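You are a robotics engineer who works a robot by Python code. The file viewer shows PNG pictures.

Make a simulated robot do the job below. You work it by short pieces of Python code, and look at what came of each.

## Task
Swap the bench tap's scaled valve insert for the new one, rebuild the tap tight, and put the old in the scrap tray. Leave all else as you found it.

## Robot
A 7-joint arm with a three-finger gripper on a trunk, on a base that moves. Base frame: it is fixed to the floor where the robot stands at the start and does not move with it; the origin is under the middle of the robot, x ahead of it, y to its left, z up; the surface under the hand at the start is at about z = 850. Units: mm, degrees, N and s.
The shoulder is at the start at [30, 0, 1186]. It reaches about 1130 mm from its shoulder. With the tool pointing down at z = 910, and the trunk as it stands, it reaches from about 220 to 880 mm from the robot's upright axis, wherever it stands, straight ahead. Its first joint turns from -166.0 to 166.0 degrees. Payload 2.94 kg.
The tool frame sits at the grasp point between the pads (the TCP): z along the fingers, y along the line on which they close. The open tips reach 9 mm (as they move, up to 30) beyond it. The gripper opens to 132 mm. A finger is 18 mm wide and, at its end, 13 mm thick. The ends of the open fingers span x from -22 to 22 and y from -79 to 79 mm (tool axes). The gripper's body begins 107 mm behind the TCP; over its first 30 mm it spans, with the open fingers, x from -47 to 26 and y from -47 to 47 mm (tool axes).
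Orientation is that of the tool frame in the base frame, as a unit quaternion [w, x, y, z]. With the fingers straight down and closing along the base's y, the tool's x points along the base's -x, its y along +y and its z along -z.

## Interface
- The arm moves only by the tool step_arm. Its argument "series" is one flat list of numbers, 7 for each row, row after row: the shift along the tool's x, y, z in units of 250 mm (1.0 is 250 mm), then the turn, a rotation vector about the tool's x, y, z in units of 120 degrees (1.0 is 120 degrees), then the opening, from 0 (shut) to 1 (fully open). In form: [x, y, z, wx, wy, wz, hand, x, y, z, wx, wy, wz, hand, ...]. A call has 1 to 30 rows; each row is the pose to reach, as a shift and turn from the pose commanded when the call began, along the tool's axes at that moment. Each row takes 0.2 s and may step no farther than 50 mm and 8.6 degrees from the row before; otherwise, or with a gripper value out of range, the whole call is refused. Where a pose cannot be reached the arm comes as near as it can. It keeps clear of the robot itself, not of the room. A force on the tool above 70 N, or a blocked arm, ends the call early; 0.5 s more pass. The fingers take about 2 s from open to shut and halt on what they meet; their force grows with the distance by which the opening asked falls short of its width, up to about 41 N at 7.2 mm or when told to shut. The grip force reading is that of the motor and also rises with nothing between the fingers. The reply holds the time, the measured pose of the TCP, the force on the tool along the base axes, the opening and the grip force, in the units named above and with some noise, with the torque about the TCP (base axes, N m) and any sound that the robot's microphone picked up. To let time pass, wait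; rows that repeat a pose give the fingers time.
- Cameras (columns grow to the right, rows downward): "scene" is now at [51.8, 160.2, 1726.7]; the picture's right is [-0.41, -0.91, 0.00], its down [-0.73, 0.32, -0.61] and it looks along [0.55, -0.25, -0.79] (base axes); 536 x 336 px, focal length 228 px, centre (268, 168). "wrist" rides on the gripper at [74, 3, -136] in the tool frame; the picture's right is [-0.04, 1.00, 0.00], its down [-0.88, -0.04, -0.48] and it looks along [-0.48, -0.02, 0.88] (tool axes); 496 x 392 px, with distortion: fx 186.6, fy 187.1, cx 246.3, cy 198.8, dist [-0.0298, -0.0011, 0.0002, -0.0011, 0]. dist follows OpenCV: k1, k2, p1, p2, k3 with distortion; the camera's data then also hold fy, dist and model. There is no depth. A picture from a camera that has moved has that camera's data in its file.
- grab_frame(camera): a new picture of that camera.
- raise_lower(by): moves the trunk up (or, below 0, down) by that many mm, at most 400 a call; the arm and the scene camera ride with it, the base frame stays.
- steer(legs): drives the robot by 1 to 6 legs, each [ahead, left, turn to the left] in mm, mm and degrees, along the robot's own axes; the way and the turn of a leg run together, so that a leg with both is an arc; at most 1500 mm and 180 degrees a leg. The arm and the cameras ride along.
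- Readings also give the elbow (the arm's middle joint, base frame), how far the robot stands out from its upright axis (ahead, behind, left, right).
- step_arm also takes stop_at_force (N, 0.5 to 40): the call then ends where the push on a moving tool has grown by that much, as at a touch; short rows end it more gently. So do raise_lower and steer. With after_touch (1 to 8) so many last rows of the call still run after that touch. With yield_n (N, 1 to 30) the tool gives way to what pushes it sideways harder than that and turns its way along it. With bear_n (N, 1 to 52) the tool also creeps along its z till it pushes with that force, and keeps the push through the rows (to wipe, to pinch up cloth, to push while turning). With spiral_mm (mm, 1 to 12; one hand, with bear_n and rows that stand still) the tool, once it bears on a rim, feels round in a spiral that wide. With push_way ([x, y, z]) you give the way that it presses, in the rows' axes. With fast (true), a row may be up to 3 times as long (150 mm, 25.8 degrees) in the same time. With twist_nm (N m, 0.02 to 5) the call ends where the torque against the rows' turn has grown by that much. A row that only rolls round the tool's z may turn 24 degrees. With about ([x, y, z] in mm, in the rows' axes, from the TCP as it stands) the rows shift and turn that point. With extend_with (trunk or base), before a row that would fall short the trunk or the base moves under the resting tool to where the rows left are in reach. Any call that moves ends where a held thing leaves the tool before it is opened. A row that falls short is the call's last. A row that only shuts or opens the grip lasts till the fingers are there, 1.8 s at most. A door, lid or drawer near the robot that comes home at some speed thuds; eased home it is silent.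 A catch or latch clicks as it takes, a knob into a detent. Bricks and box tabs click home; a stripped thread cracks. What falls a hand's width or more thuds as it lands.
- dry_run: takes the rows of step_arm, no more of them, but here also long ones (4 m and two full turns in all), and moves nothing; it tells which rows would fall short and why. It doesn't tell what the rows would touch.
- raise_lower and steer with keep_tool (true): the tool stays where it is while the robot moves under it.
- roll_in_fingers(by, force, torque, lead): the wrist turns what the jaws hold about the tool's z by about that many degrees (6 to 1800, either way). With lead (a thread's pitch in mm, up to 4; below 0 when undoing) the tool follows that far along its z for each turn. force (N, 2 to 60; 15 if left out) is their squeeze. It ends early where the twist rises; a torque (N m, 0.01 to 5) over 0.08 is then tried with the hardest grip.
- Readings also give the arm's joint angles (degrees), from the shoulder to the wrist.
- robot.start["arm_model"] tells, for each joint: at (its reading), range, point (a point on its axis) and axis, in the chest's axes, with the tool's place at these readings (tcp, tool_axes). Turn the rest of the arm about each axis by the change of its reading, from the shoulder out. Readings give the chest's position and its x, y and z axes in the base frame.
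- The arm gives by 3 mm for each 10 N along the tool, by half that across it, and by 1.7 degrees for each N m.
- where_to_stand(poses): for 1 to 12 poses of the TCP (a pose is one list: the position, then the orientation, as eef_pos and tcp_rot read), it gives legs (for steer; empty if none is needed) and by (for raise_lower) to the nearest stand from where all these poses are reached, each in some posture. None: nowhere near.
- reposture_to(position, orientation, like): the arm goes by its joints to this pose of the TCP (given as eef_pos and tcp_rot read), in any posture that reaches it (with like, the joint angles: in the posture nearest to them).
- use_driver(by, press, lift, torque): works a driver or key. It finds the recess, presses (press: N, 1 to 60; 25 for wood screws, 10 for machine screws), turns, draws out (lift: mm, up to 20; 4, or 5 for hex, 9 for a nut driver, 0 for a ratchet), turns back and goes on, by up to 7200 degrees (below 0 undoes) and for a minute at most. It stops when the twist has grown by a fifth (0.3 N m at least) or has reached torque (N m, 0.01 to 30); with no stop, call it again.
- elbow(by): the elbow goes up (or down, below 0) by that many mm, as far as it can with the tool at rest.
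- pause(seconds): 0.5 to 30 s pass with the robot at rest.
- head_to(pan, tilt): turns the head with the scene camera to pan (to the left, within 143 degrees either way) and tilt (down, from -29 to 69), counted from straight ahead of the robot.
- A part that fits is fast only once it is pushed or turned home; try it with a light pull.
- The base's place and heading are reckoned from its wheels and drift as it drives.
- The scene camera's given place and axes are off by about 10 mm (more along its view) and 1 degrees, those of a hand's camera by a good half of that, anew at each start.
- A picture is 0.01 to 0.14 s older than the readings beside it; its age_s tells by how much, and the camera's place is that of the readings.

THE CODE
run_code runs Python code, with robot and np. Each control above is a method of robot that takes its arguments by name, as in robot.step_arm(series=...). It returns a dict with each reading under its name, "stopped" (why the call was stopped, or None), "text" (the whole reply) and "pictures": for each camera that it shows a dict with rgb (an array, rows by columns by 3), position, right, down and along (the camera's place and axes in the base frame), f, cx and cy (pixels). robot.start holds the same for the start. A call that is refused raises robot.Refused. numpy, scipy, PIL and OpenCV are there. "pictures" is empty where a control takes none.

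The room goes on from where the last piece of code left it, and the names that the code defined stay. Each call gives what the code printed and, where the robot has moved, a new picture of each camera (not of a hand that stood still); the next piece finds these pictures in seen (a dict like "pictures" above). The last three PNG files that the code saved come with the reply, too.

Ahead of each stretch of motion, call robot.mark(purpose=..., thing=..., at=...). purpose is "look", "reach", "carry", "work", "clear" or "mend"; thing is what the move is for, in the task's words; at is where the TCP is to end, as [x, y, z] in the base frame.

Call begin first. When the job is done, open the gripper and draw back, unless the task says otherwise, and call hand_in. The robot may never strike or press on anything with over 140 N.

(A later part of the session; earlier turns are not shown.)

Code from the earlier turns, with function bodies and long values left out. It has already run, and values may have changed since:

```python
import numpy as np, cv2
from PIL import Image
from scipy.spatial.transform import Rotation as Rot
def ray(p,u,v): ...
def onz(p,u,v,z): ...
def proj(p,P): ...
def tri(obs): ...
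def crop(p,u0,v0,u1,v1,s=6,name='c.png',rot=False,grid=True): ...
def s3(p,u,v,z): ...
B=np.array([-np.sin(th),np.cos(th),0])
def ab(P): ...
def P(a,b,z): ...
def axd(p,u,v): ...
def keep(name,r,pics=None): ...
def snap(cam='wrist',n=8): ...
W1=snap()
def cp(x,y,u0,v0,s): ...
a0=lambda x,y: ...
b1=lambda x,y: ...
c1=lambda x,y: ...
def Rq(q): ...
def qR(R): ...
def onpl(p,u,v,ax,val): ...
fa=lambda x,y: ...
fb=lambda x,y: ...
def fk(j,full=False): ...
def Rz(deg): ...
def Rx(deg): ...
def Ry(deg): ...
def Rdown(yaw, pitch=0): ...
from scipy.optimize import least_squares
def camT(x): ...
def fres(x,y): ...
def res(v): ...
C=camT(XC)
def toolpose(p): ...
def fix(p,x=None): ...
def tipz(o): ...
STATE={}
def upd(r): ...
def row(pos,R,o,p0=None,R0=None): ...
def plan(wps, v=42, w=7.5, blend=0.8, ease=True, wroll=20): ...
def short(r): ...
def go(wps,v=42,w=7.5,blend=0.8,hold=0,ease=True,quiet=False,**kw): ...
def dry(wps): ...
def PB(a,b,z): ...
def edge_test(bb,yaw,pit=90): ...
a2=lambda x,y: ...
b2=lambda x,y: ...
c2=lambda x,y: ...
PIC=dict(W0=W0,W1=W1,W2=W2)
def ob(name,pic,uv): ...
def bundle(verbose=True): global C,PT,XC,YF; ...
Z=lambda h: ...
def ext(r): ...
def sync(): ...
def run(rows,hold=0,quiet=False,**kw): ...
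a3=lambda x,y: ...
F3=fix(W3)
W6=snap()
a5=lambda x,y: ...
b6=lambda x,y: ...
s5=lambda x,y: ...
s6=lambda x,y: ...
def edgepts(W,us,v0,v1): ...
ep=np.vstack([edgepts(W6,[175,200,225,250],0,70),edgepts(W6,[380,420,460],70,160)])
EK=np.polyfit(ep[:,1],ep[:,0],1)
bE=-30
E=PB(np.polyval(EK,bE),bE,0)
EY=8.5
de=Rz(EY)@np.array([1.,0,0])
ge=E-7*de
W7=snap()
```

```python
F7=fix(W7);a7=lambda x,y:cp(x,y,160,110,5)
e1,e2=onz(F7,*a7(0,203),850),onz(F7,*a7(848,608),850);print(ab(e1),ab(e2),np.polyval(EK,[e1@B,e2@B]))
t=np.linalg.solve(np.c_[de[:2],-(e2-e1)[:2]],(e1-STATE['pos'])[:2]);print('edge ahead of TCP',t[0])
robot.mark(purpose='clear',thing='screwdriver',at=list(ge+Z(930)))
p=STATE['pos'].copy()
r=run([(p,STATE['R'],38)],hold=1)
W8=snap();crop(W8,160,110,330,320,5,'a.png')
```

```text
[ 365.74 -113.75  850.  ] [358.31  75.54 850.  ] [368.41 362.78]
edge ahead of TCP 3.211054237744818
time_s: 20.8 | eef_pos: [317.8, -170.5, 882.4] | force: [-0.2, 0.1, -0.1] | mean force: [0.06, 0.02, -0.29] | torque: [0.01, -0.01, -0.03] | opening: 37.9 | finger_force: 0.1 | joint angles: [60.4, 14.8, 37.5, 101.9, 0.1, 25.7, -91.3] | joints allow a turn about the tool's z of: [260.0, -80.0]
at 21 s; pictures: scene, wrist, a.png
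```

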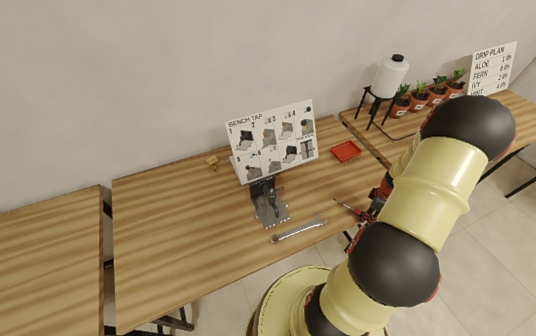

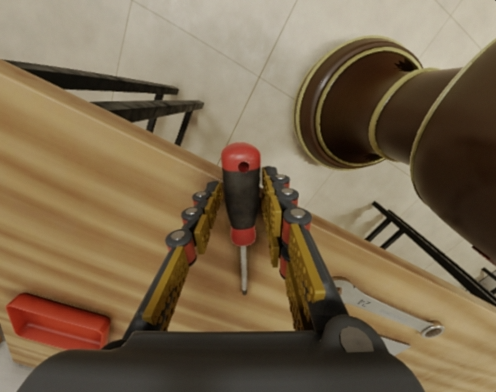

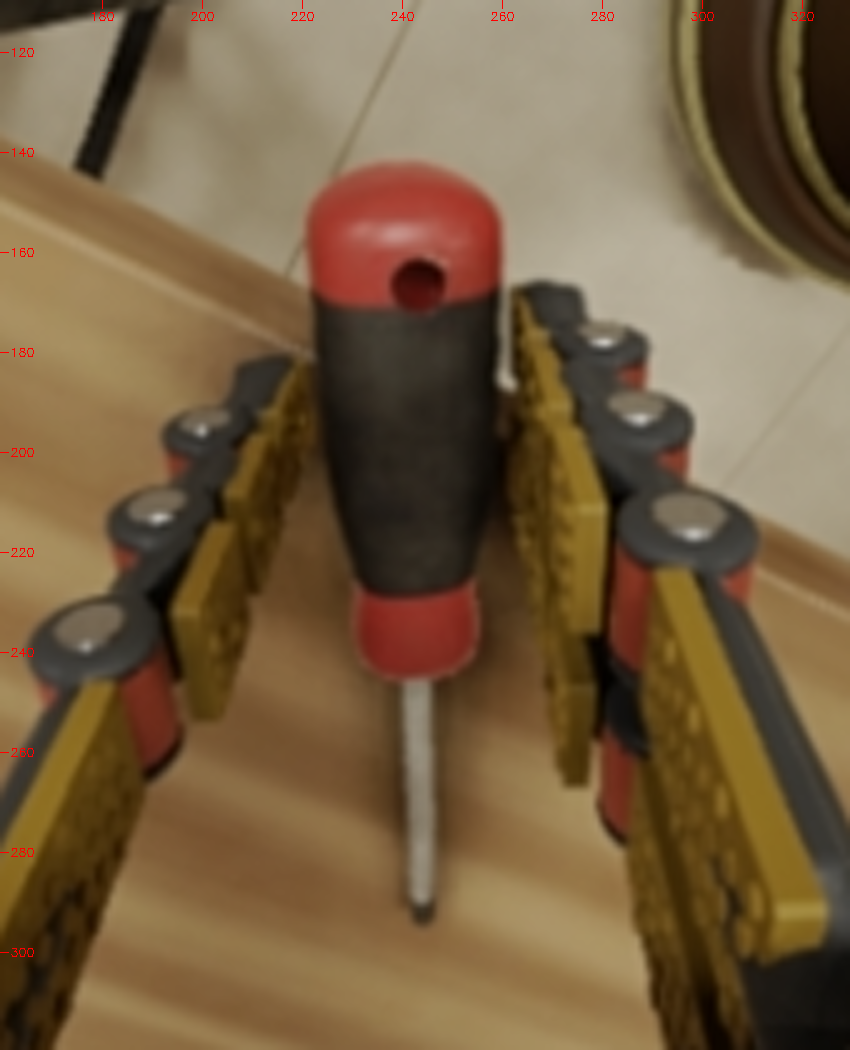

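```python
PIC['W8']=W8
robot.mark(purpose='reach',thing='screwdriver',at=list(ge-22*de+Z(866)))
r=go([(ge+Z(895),Rdown(EY),48,14),(ge-5*de+Z(930),Rdown(EY,5),50),(ge-62*de+Z(932),Rdown(EY,45),50),(ge-97*de+Z(897),Rdown(EY,80),50),(ge-90*de+Z(867),Rdown(EY,90),50)],hold=1)
print(STATE['pos'],np.degrees(Rot.from_matrix(Rdown(EY,90).T@STATE['R']).as_rotvec()))
W9=snap();PIC['W9']=W9;crop(W9,160,100,330,260,6,'a.png')
```

```text
time_s: 24.9 | eef_pos: [226.7, -184.0, 866.3] | force: [-0.2, -0.9, 0.6] | torque: [-0.02, 0.0, 0.0] | opening: 49.8 | finger_force: 0.0 | joint angles: [97.0, 59.3, 35.2, 64.6, 54.4, 102.4, -163.2] | joints allow a turn about the tool's z of: [330.0, -10.0]
[ 228.16 -183.27  865.23] [0.27 0.05 0.25]
at 25 s; pictures: scene, wrist, a.png
```

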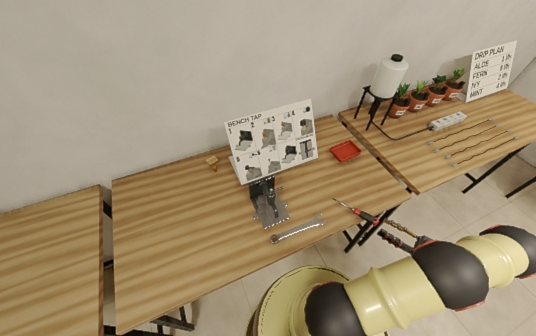

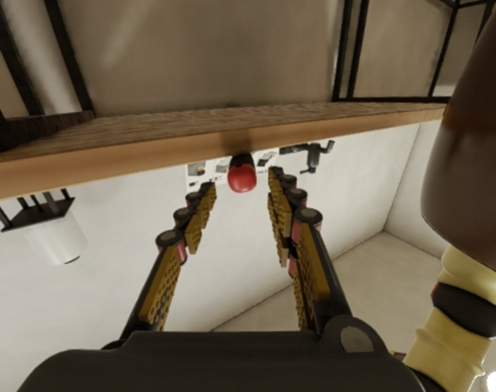

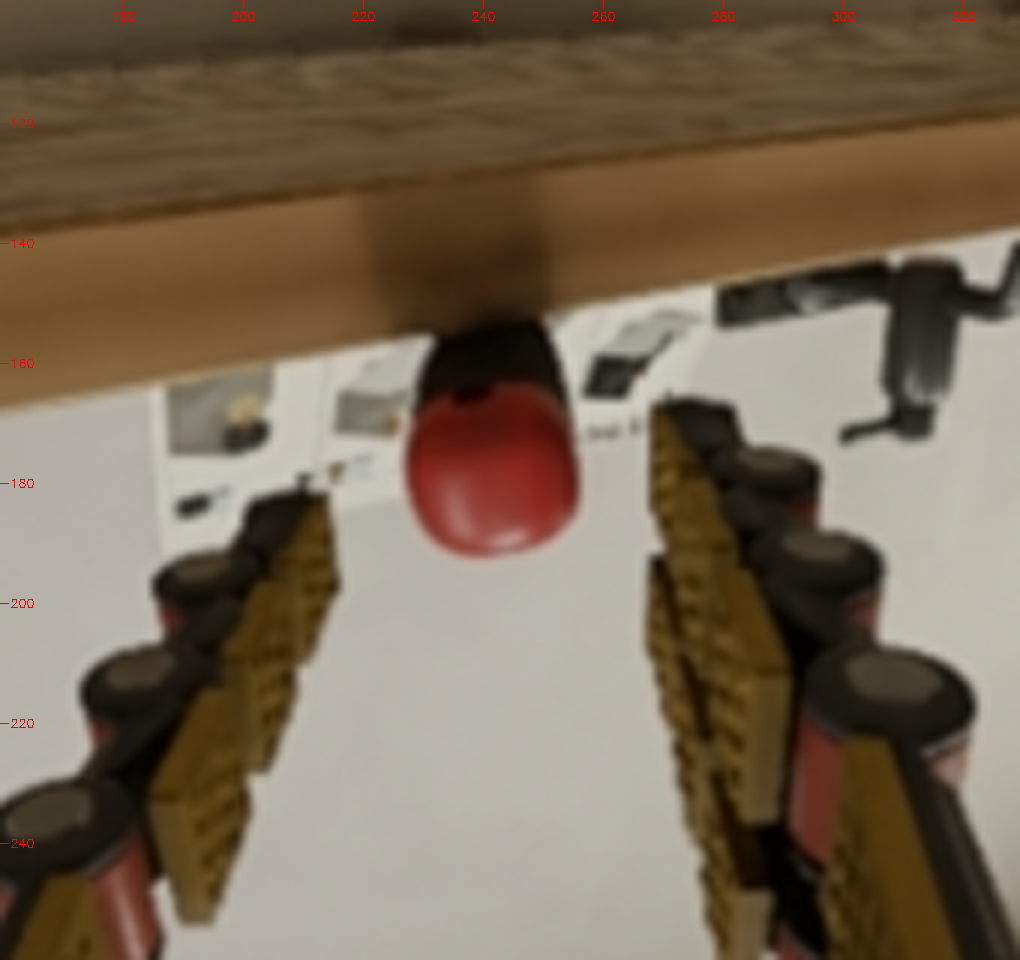

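```python
F8=fix(W8);F9=fix(W9);a9=lambda x,y:cp(x,y,160,100,6)
print(PT['dhole'],PT['dtip'])
zc=866.5
l,rr=onz(F8,*a7(308,235),zc),onz(F8,*a7(502,230),zc);cR=(l+rr)/2;print(cR,np.linalg.norm(l-rr))
rearE=onz(F8,*a7(405,161),zc);tipE=onz(F8,*a7(422,924),zc);nk=onz(F8,*a7(417,680),zc);print(rearE,tipE,nk,np.linalg.norm(tipE-rearE),np.degrees(np.arctan2(*(tipE-cR)[[1,0]])))
# overlay of a model handle
prof=[(0,4),(1,8),(3,12),(6,14.5),(10,15.8),(14,16.1),(30,16),(45,15.9),(58,15.2),(70,13.5),(80,12.2),(92,13),(100,11),(102,3),(150,3),(190,2.5)]
def drawdrv(W,rear,d,box,s,name,prof=prof):
    F=W if W.get('fixed') else fix(W);c=crop(W,*box,s,name);d=d/np.linalg.norm(d);e1=np.cross(d,[0.1,0.3,1]);e1/=np.linalg.norm(e1);e2=np.cross(d,e1);c=c.copy()
    for s_,r_ in prof:
        an=np.linspace(0,2*np.pi,40)[:,None];uv=proj(F,rear+s_*d+r_*(np.cos(an)*e1+np.sin(an)*e2))
        cv2.polylines(c,[np.round(((uv-box[:2]+.5)*s-.5)*8).astype(np.int32)],True,(0,255,255),1,cv2.LINE_AA,3)
    Image.fromarray(c).save(name)
dE=(tipE-cR);dE/=np.linalg.norm(dE);rearE=cR+dE*((rearE-cR)@dE)
drawdrv(W9,rearE,dE,(215,140,270,205),14,'a.png');drawdrv(W8,rearE,dE,(205,135,280,300),7,'b.png')
print(STATE['R'].T@(rearE-STATE['pos']),STATE['R'].T@dE)
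```

```text
[810.04 255.71 878.92] [992.36 220.57 854.29]
[ 284.51 -175.68  866.5 ] 31.026812345057753
[ 273.42 -176.81  866.5 ] [ 456.2  -153.36  866.5 ] [ 377.06 -163.43  866.5 ] 184.2855467307043 7.409555589621849
[-1.31 -0.4  45.71] [-0.   -0.01  1.  ]
at 25 s; pictures: a.png, b.png
```

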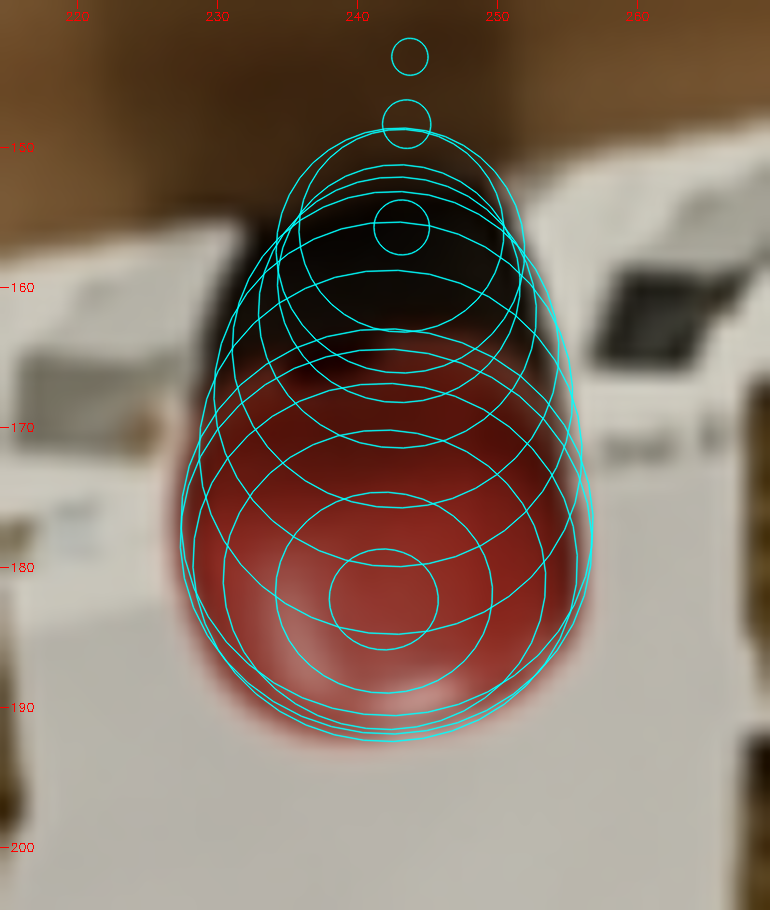

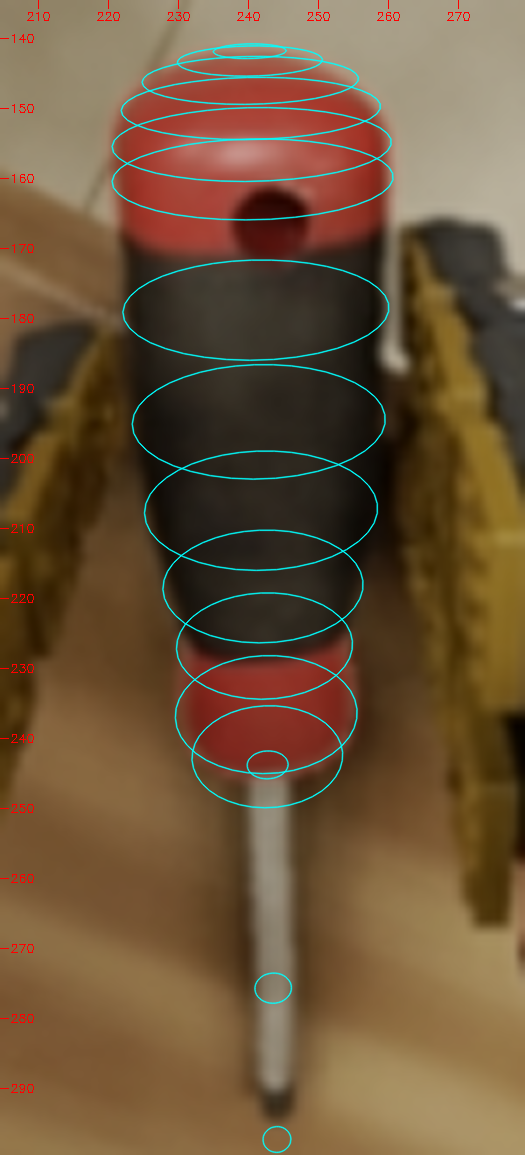

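```python
S9=snap('scene',12);crop(S9,325,188,395,238,16,'a.png')
crop(W1,205,175,245,245,16,'b.png')
F1=fix(W1)
# vertical plane of the driver at its first place from W3
l,rr=onz(F3,*a3(197,190),866),onz(F3,*a3(400,185),866);c3=(l+rr)/2;t3=onz(F3,*a3(333,877),858);n3=np.cross(t3-c3,[0,0,1]);n3/=np.linalg.norm(n3)
def onplane(F,u,v,p,n):
    o,d=ray(F,u,v);return o+d*((p-o)@n)/(d@n)
for uv in [(470,172),(516,302),(560,420),(590,480),(620,565),(645,635),(660,680)]: 
    X=onplane(F1,*c1(*uv),c3,n3);print(X,np.linalg.norm((X-c3)[:2]))
```

```text
[807.07 253.43 863.71] 0.9563779900664511
[846.58 246.45 863.27] 41.07351868908703
[886.39 239.4  860.78] 81.50513631544717
[912.93 234.71 852.  ] 108.45432390930296
[944.36 229.15 851.52] 140.37730995488934
[971.82 224.3  850.82] 168.25496431127567
[989.21 221.22 851.5 ] 185.91404175391833
at 25 s; pictures: a.png, b.png
```

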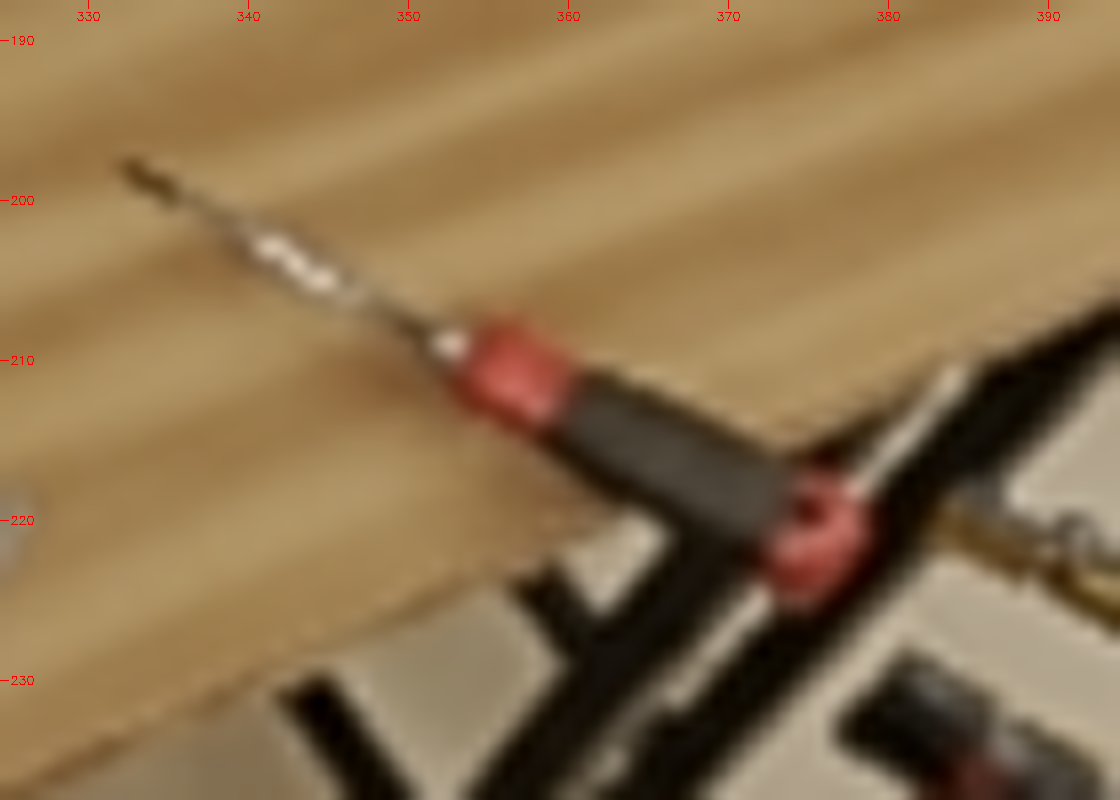

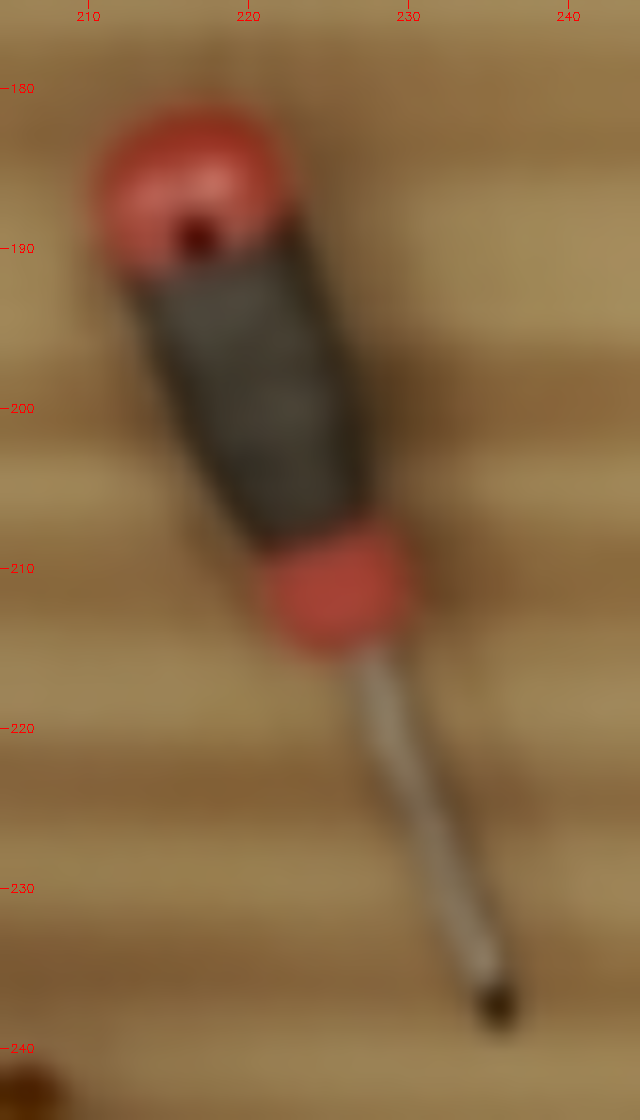

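```python
crop(S9,195,135,335,255,9,'a.png')
```

```text
at 25 s; pictures: a.png
```

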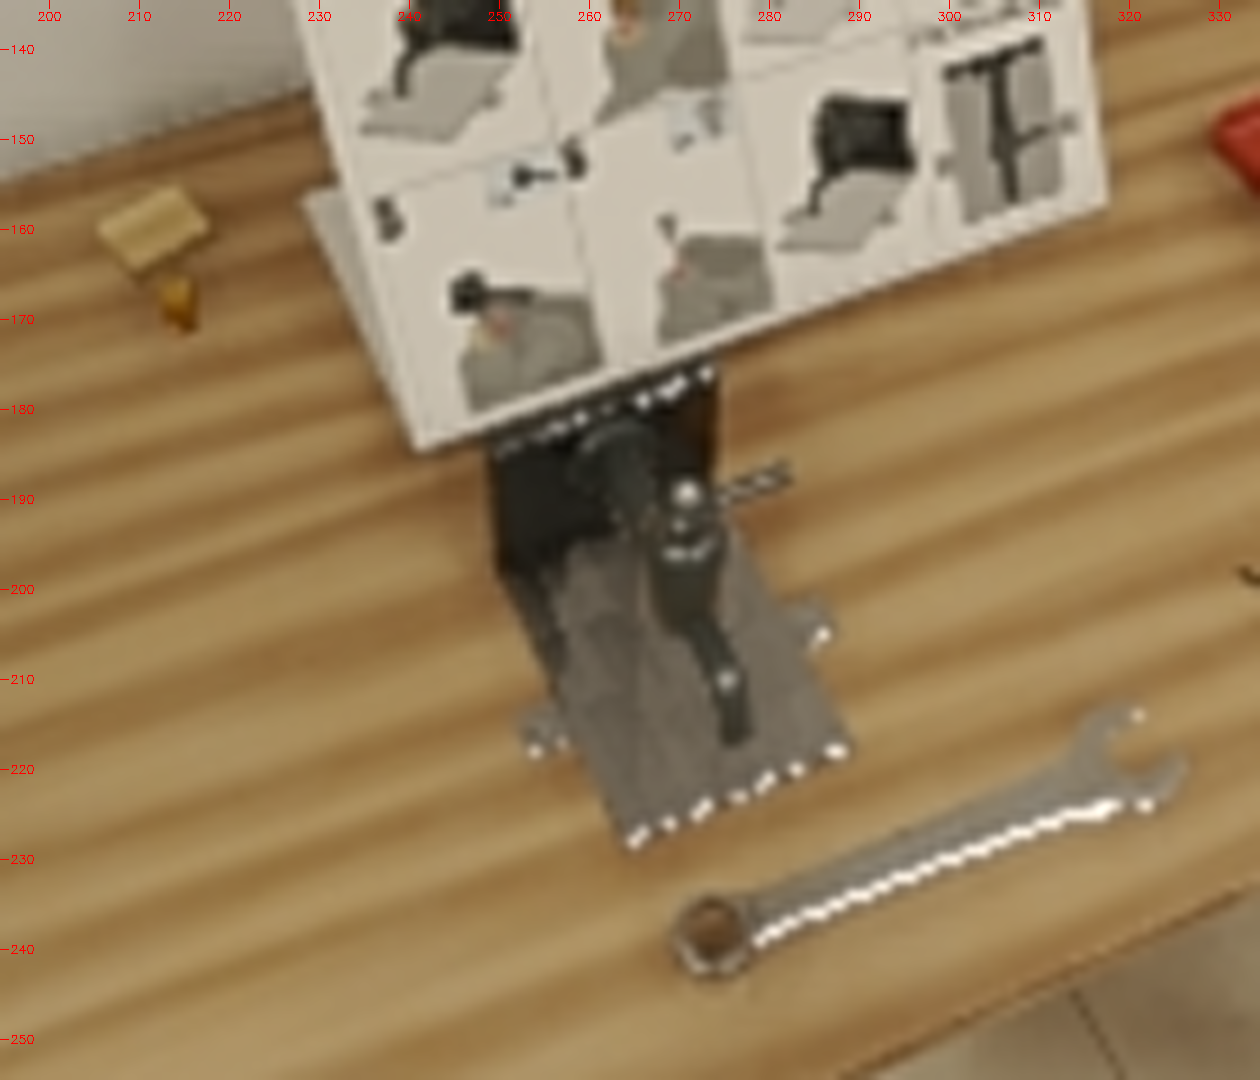

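```python
s9=lambda x,y:cp(x,y,195,135,9);t9=lambda x,y:cp(x,y,325,188,16)
SO=dict(screw=(687,492),ring=(712,933),pl1=(627,851),pl2=(852,747),sh0=(1110,205),sh5=(389,219),bhole=(153,227),jaw1=(1142,712),lug=(539,731),sh6=(681,272))
def sfix(S,x):
    Rw=np.stack([S['right'],S['down'],S['along']],1);d=dict(S);R=Rw@Rot.from_rotvec(np.radians(x[3:6])).as_matrix()
    d.update(position=S['position']+Rw@x[:3],right=R[:,0],down=R[:,1],along=R[:,2],fixed=True);return d
def sres(x): return np.r_[(proj(sfix(S9,x),np.array([PT[n] for n in SO]))-np.array([s9(*v) for v in SO.values()])).ravel()/.3,x[:3]/12,x[3:]/1]
ss=least_squares(sres,np.zeros(6));XS=ss.x;print(XS,ss.fun.std());FS=sfix(S9,XS)
t8=onz(F8,*a7(422,924),856);n8=np.cross(t8-cR,[0,0,1]);n8/=np.linalg.norm(n8)
for uv in [(815,540),(680,462),(515,375),(295,262),(150,180),(122,162)]:
    X=onplane(FS,*t9(*uv),cR,n8);print(X,np.linalg.norm((X-cR)[:2]))
for uv in [(0,800),(300,660),(600,518),(900,400),(1100,312)]: X=ab(onz(FS,*t9(*uv),850));print(X,np.polyval(EK,X[1]))
```

```text
[ 2.12  6.43 -4.24  1.39  0.48 -1.06] 0.8018471911061453
[ 287.11 -175.35  868.56] 2.625052058009701
[ 322.89 -170.8   868.27] 38.69256966182429
[ 366.95 -165.19  864.59] 83.10922928411844
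[ 428.22 -157.39  858.2 ] 144.86914723816213
[ 471.4  -151.89  856.95] 188.399671211158
[ 480.14 -150.77  857.61] 197.21520941183255
[357.27 173.72 850.  ] 359.8559790463168
[360.22  83.   850.  ] 362.55519967498765
[363.8  -13.07 850.  ] 365.4135831936655
[ 361.79 -109.82  850.  ] 368.2923365439425
[ 362.67 -178.97  850.  ] 370.34972533989355
at 25 s; pictures: none, as the robot has not moved
```

```python
zc=866.8
l,rr=onz(F8,*a7(308,235),zc),onz(F8,*a7(502,230),zc);cR=(l+rr)/2
t8=onz(F8,*a7(422,924),855.3);dE=t8-cR;print(np.linalg.norm(dE));dE/=np.linalg.norm(dE)
yawE=np.degrees(np.arctan2(dE[1],dE[0]));pitE=90+np.degrees(np.arcsin(dE[2]));rearE=cR-11.5*dE;print(yawE,pitE,rearE)
RE=Rdown(yawE,pitE);pE=rearE+24.5*dE
robot.mark(purpose='reach',thing='screwdriver',at=list(pE))
r=go([(rearE-36*dE,RE,48),(pE,RE,48)],v=14,hold=1,stop_at_force=6)
print(STATE['pos']-pE,np.degrees(Rot.from_matrix(RE.T@STATE['R']).as_rotvec()))
W10=snap();drawdrv(W10,rearE,dE,(190,130,300,270),7,'a.png');crop(W10,190,130,300,270,7,'b.png')
```

```text
189.8111868399211
7.243053308421331 86.52652064093095 [ 273.04 -177.13  867.5 ]
time_s: 28.4 | eef_pos: [296.4, -174.2, 868.0] | force: [0.1, -0.3, 0.4] | torque: [-0.02, -0.01, 0.0] | opening: 48.4 | finger_force: 0.1 | joint angles: [91.5, 52.7, 39.5, 71.6, 59.2, 94.9, -166.4] | joints allow a turn about the tool's z of: [340.0, -10.0]
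[ 0.21 -0.11  1.45] [ 0.04 -0.16 -0.02]
at 28 s; pictures: scene, wrist, a.png, b.png
```

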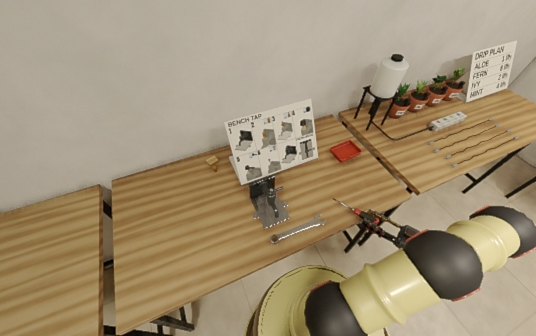

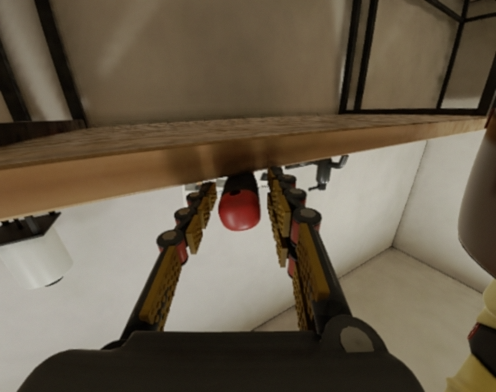

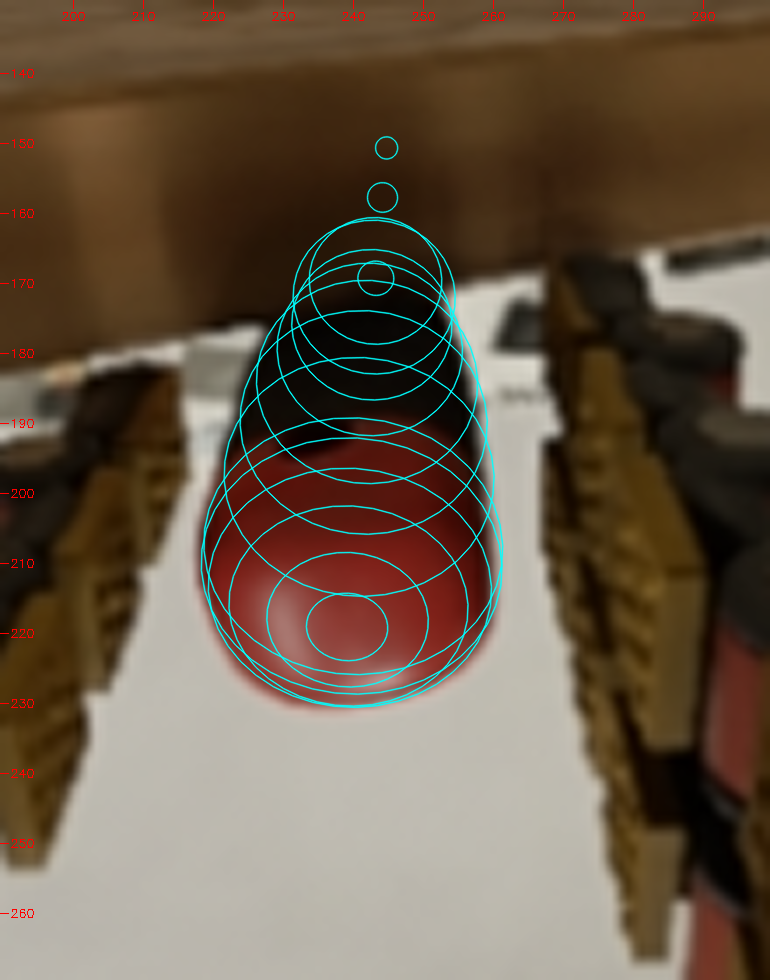

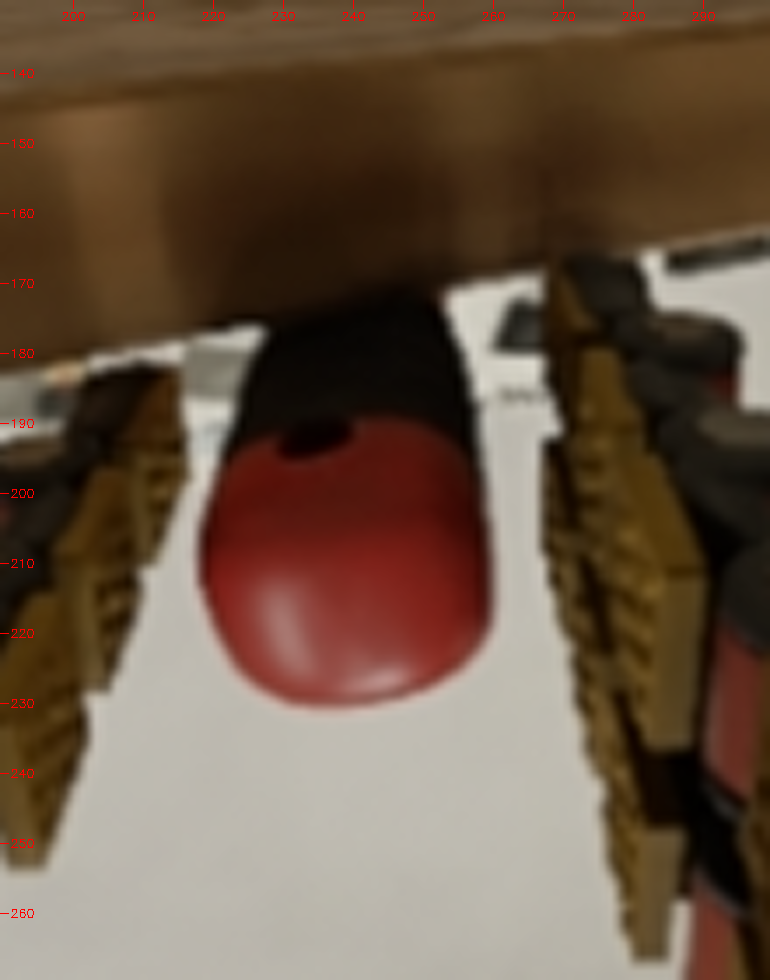

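```python
pE2=pE+RE@np.array([0.3,-0.4,0])
r=run([(pE2,RE,42),(pE2,RE,0)],hold=2)
print(STATE['pos']-pE2,np.degrees(Rot.from_matrix(RE.T@STATE['R']).as_rotvec()))
W11=snap();drawdrv(W11,rearE,dE,(190,130,300,270),7,'a.png')
```

```text
time_s: 29.8 | eef_pos: [295.6, -175.6, 865.8] | force: [-0.2, 0.5, -0.1] | mean force: [-0.11, 0.1, -0.39] | torque: [-0.01, 0.07, 0.01] | opening: 32.6 | finger_force: 40.8 | joint angles: [91.5, 52.8, 39.5, 71.4, 59.2, 94.8, -166.1] | joints allow a turn about the tool's z of: [340.0, -10.0]
[-0.03  0.23  0.05] [-0.02 -0.08  0.07]
at 30 s; pictures: scene, wrist, a.png
```

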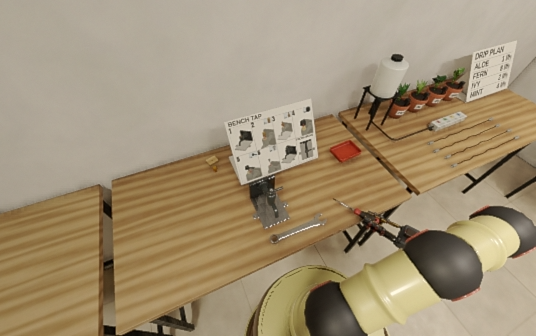

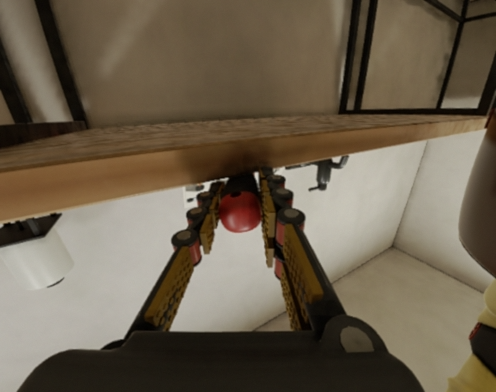

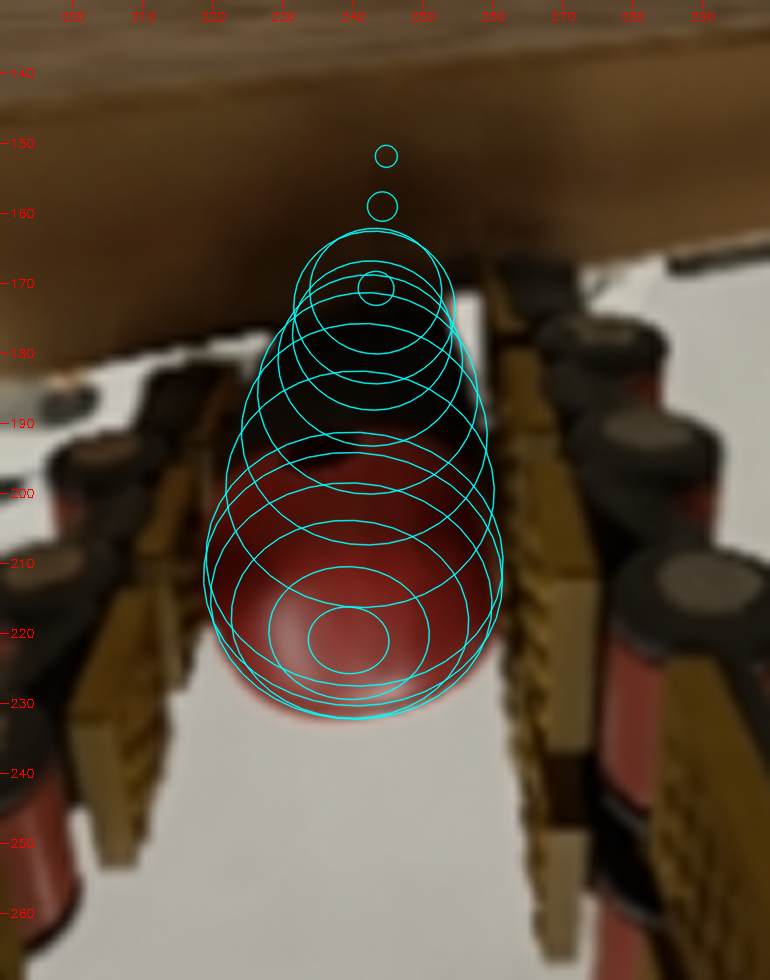

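```python
T_BEHIND=(STATE['pos'].copy(),STATE['R'].copy())
TIPL=176.5;SC=PT['screw'].copy();YT=-21.3
wps=[(STATE['pos']+Z(25),None,0,12),(STATE['pos']+Z(110),Rdown(5,80)),(PB(420,110,1160),Rdown(-8,45)),(SC+Z(TIPL+45),Rdown(YT))]
rows=plan(wps)
for p,R,o in rows: 
    t=p+R[:,2]*TIPL;cam=p+R@np.array([95,0,-136]);print(ab(t).round(0),ab(cam).round(0))
dry([(a,b,0) for a,b,c in rows])
```

```text
[494.  45. 859.] [ 220. -115.  782.]
[494.  45. 869.] [ 220. -115.  792.]
[494.  44. 884.] [ 218. -115.  811.]
[495.  41. 910.] [ 215. -115.  850.]
[497.  41. 937.] [ 211. -111.  897.]
[505.  52. 956.] [212. -92. 942.]
[515.  69. 968.] [218. -65. 987.]
[524.  86. 982.] [ 225.  -37. 1032.]
[530. 103. 996.] [ 234.   -8. 1077.]
[ 536.  119. 1011.] [ 244.   22. 1122.]
[ 539.  135. 1026.] [ 256.   53. 1166.]
[ 544.  155. 1032.] [ 273.   85. 1201.]
[ 548.  181. 1031.] [ 297.  124. 1231.]
[ 551.  209. 1030.] [ 324.  163. 1260.]
[ 553.  236. 1031.] [ 353.  202. 1287.]
[ 554.  264. 1035.] [ 384.  241. 1313.]
[ 554.  293. 1041.] [ 417.  280. 1338.]
[ 554.  318. 1048.] [ 447.  313. 1357.]
[ 553.  327. 1051.] [ 458.  325. 1364.]
every row is in reach
at 30 s; pictures: scene, wrist
```

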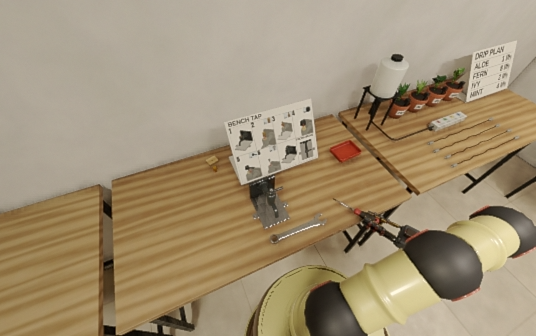

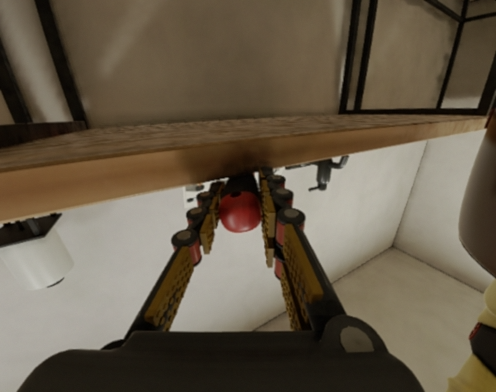

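```python
robot.mark(purpose='carry',thing='screwdriver',at=list(SC+Z(TIPL+8)))
wps[-1]=(SC+Z(TIPL+30),Rdown(YT))
wps[-2]=(PB(420,110,1170),Rdown(-8,45))
r=go(wps,hold=1)
print(STATE['pos'],np.degrees(Rot.from_matrix(Rdown(YT).T@STATE['R']).as_rotvec()))
W12=snap();S12=snap('scene');crop(W12,205,120,285,240,9,'a.png');print(proj(fix(W12),SC),proj(C,[0,0,TIPL]))
crop(S12,230,120,320,230,8,'b.png')
```

```text
time_s: 34.9 | eef_pos: [633.8, 88.6, 1213.5] | force: [0.5, -0.2, -1.6] | torque: [0.02, 0.01, 0.0] | opening: 32.6 | finger_force: 40.6 | joint angles: [7.5, -5.7, 12.5, 109.7, -0.1, 63.4, -8.6] | joints allow a turn about the tool's z of: [180.0, -160.0]
[ 633.96   88.73 1213.49] [ 0.22  0.05 -0.3 ]
[244.44 148.64] [244.76 150.16]
at 35 s; pictures: scene, wrist, a.png, b.png
```

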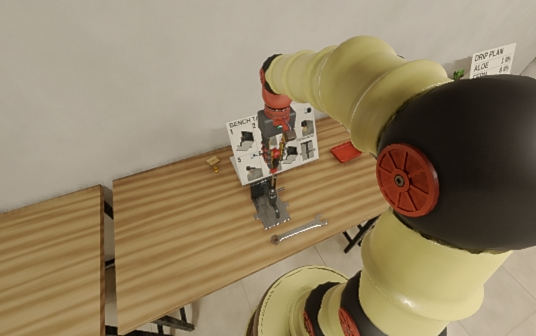

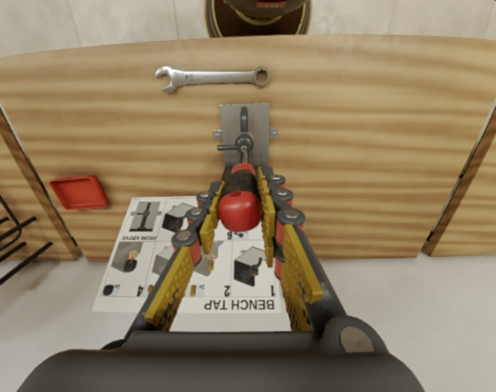

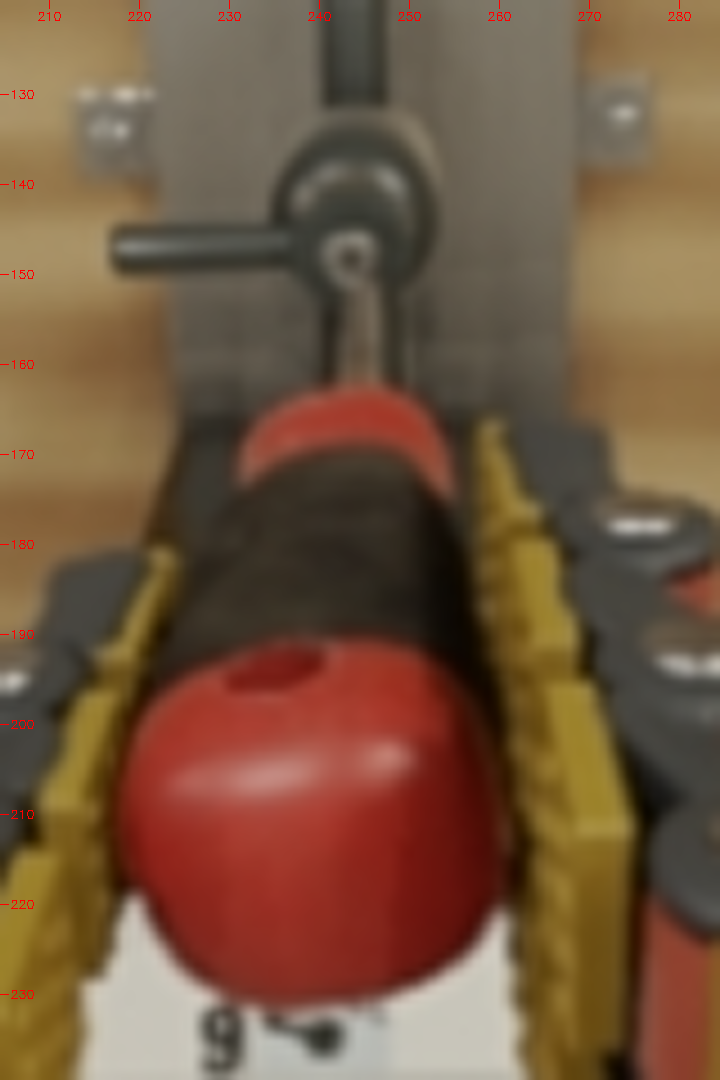

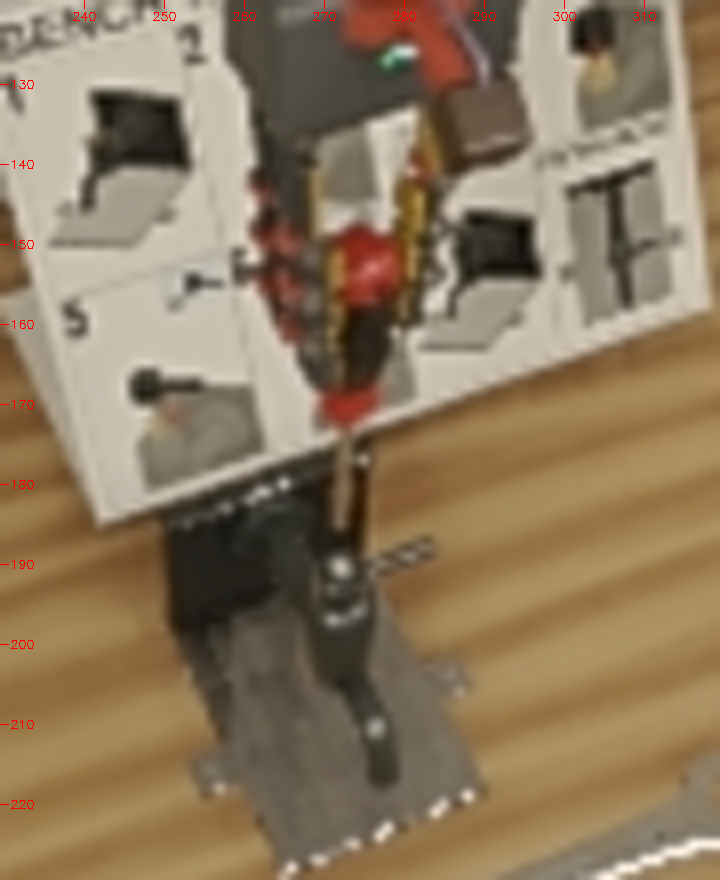

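```python
W12=snap('wrist',24);PIC['W12']=W12
crop(W12,230,135,260,170,28,'a.png');crop(W12,145,55,295,145,8,'b.png');crop(W12,85,185,300,320,6,'c.png')
```

```text
at 35 s; pictures: a.png, b.png, c.png
```

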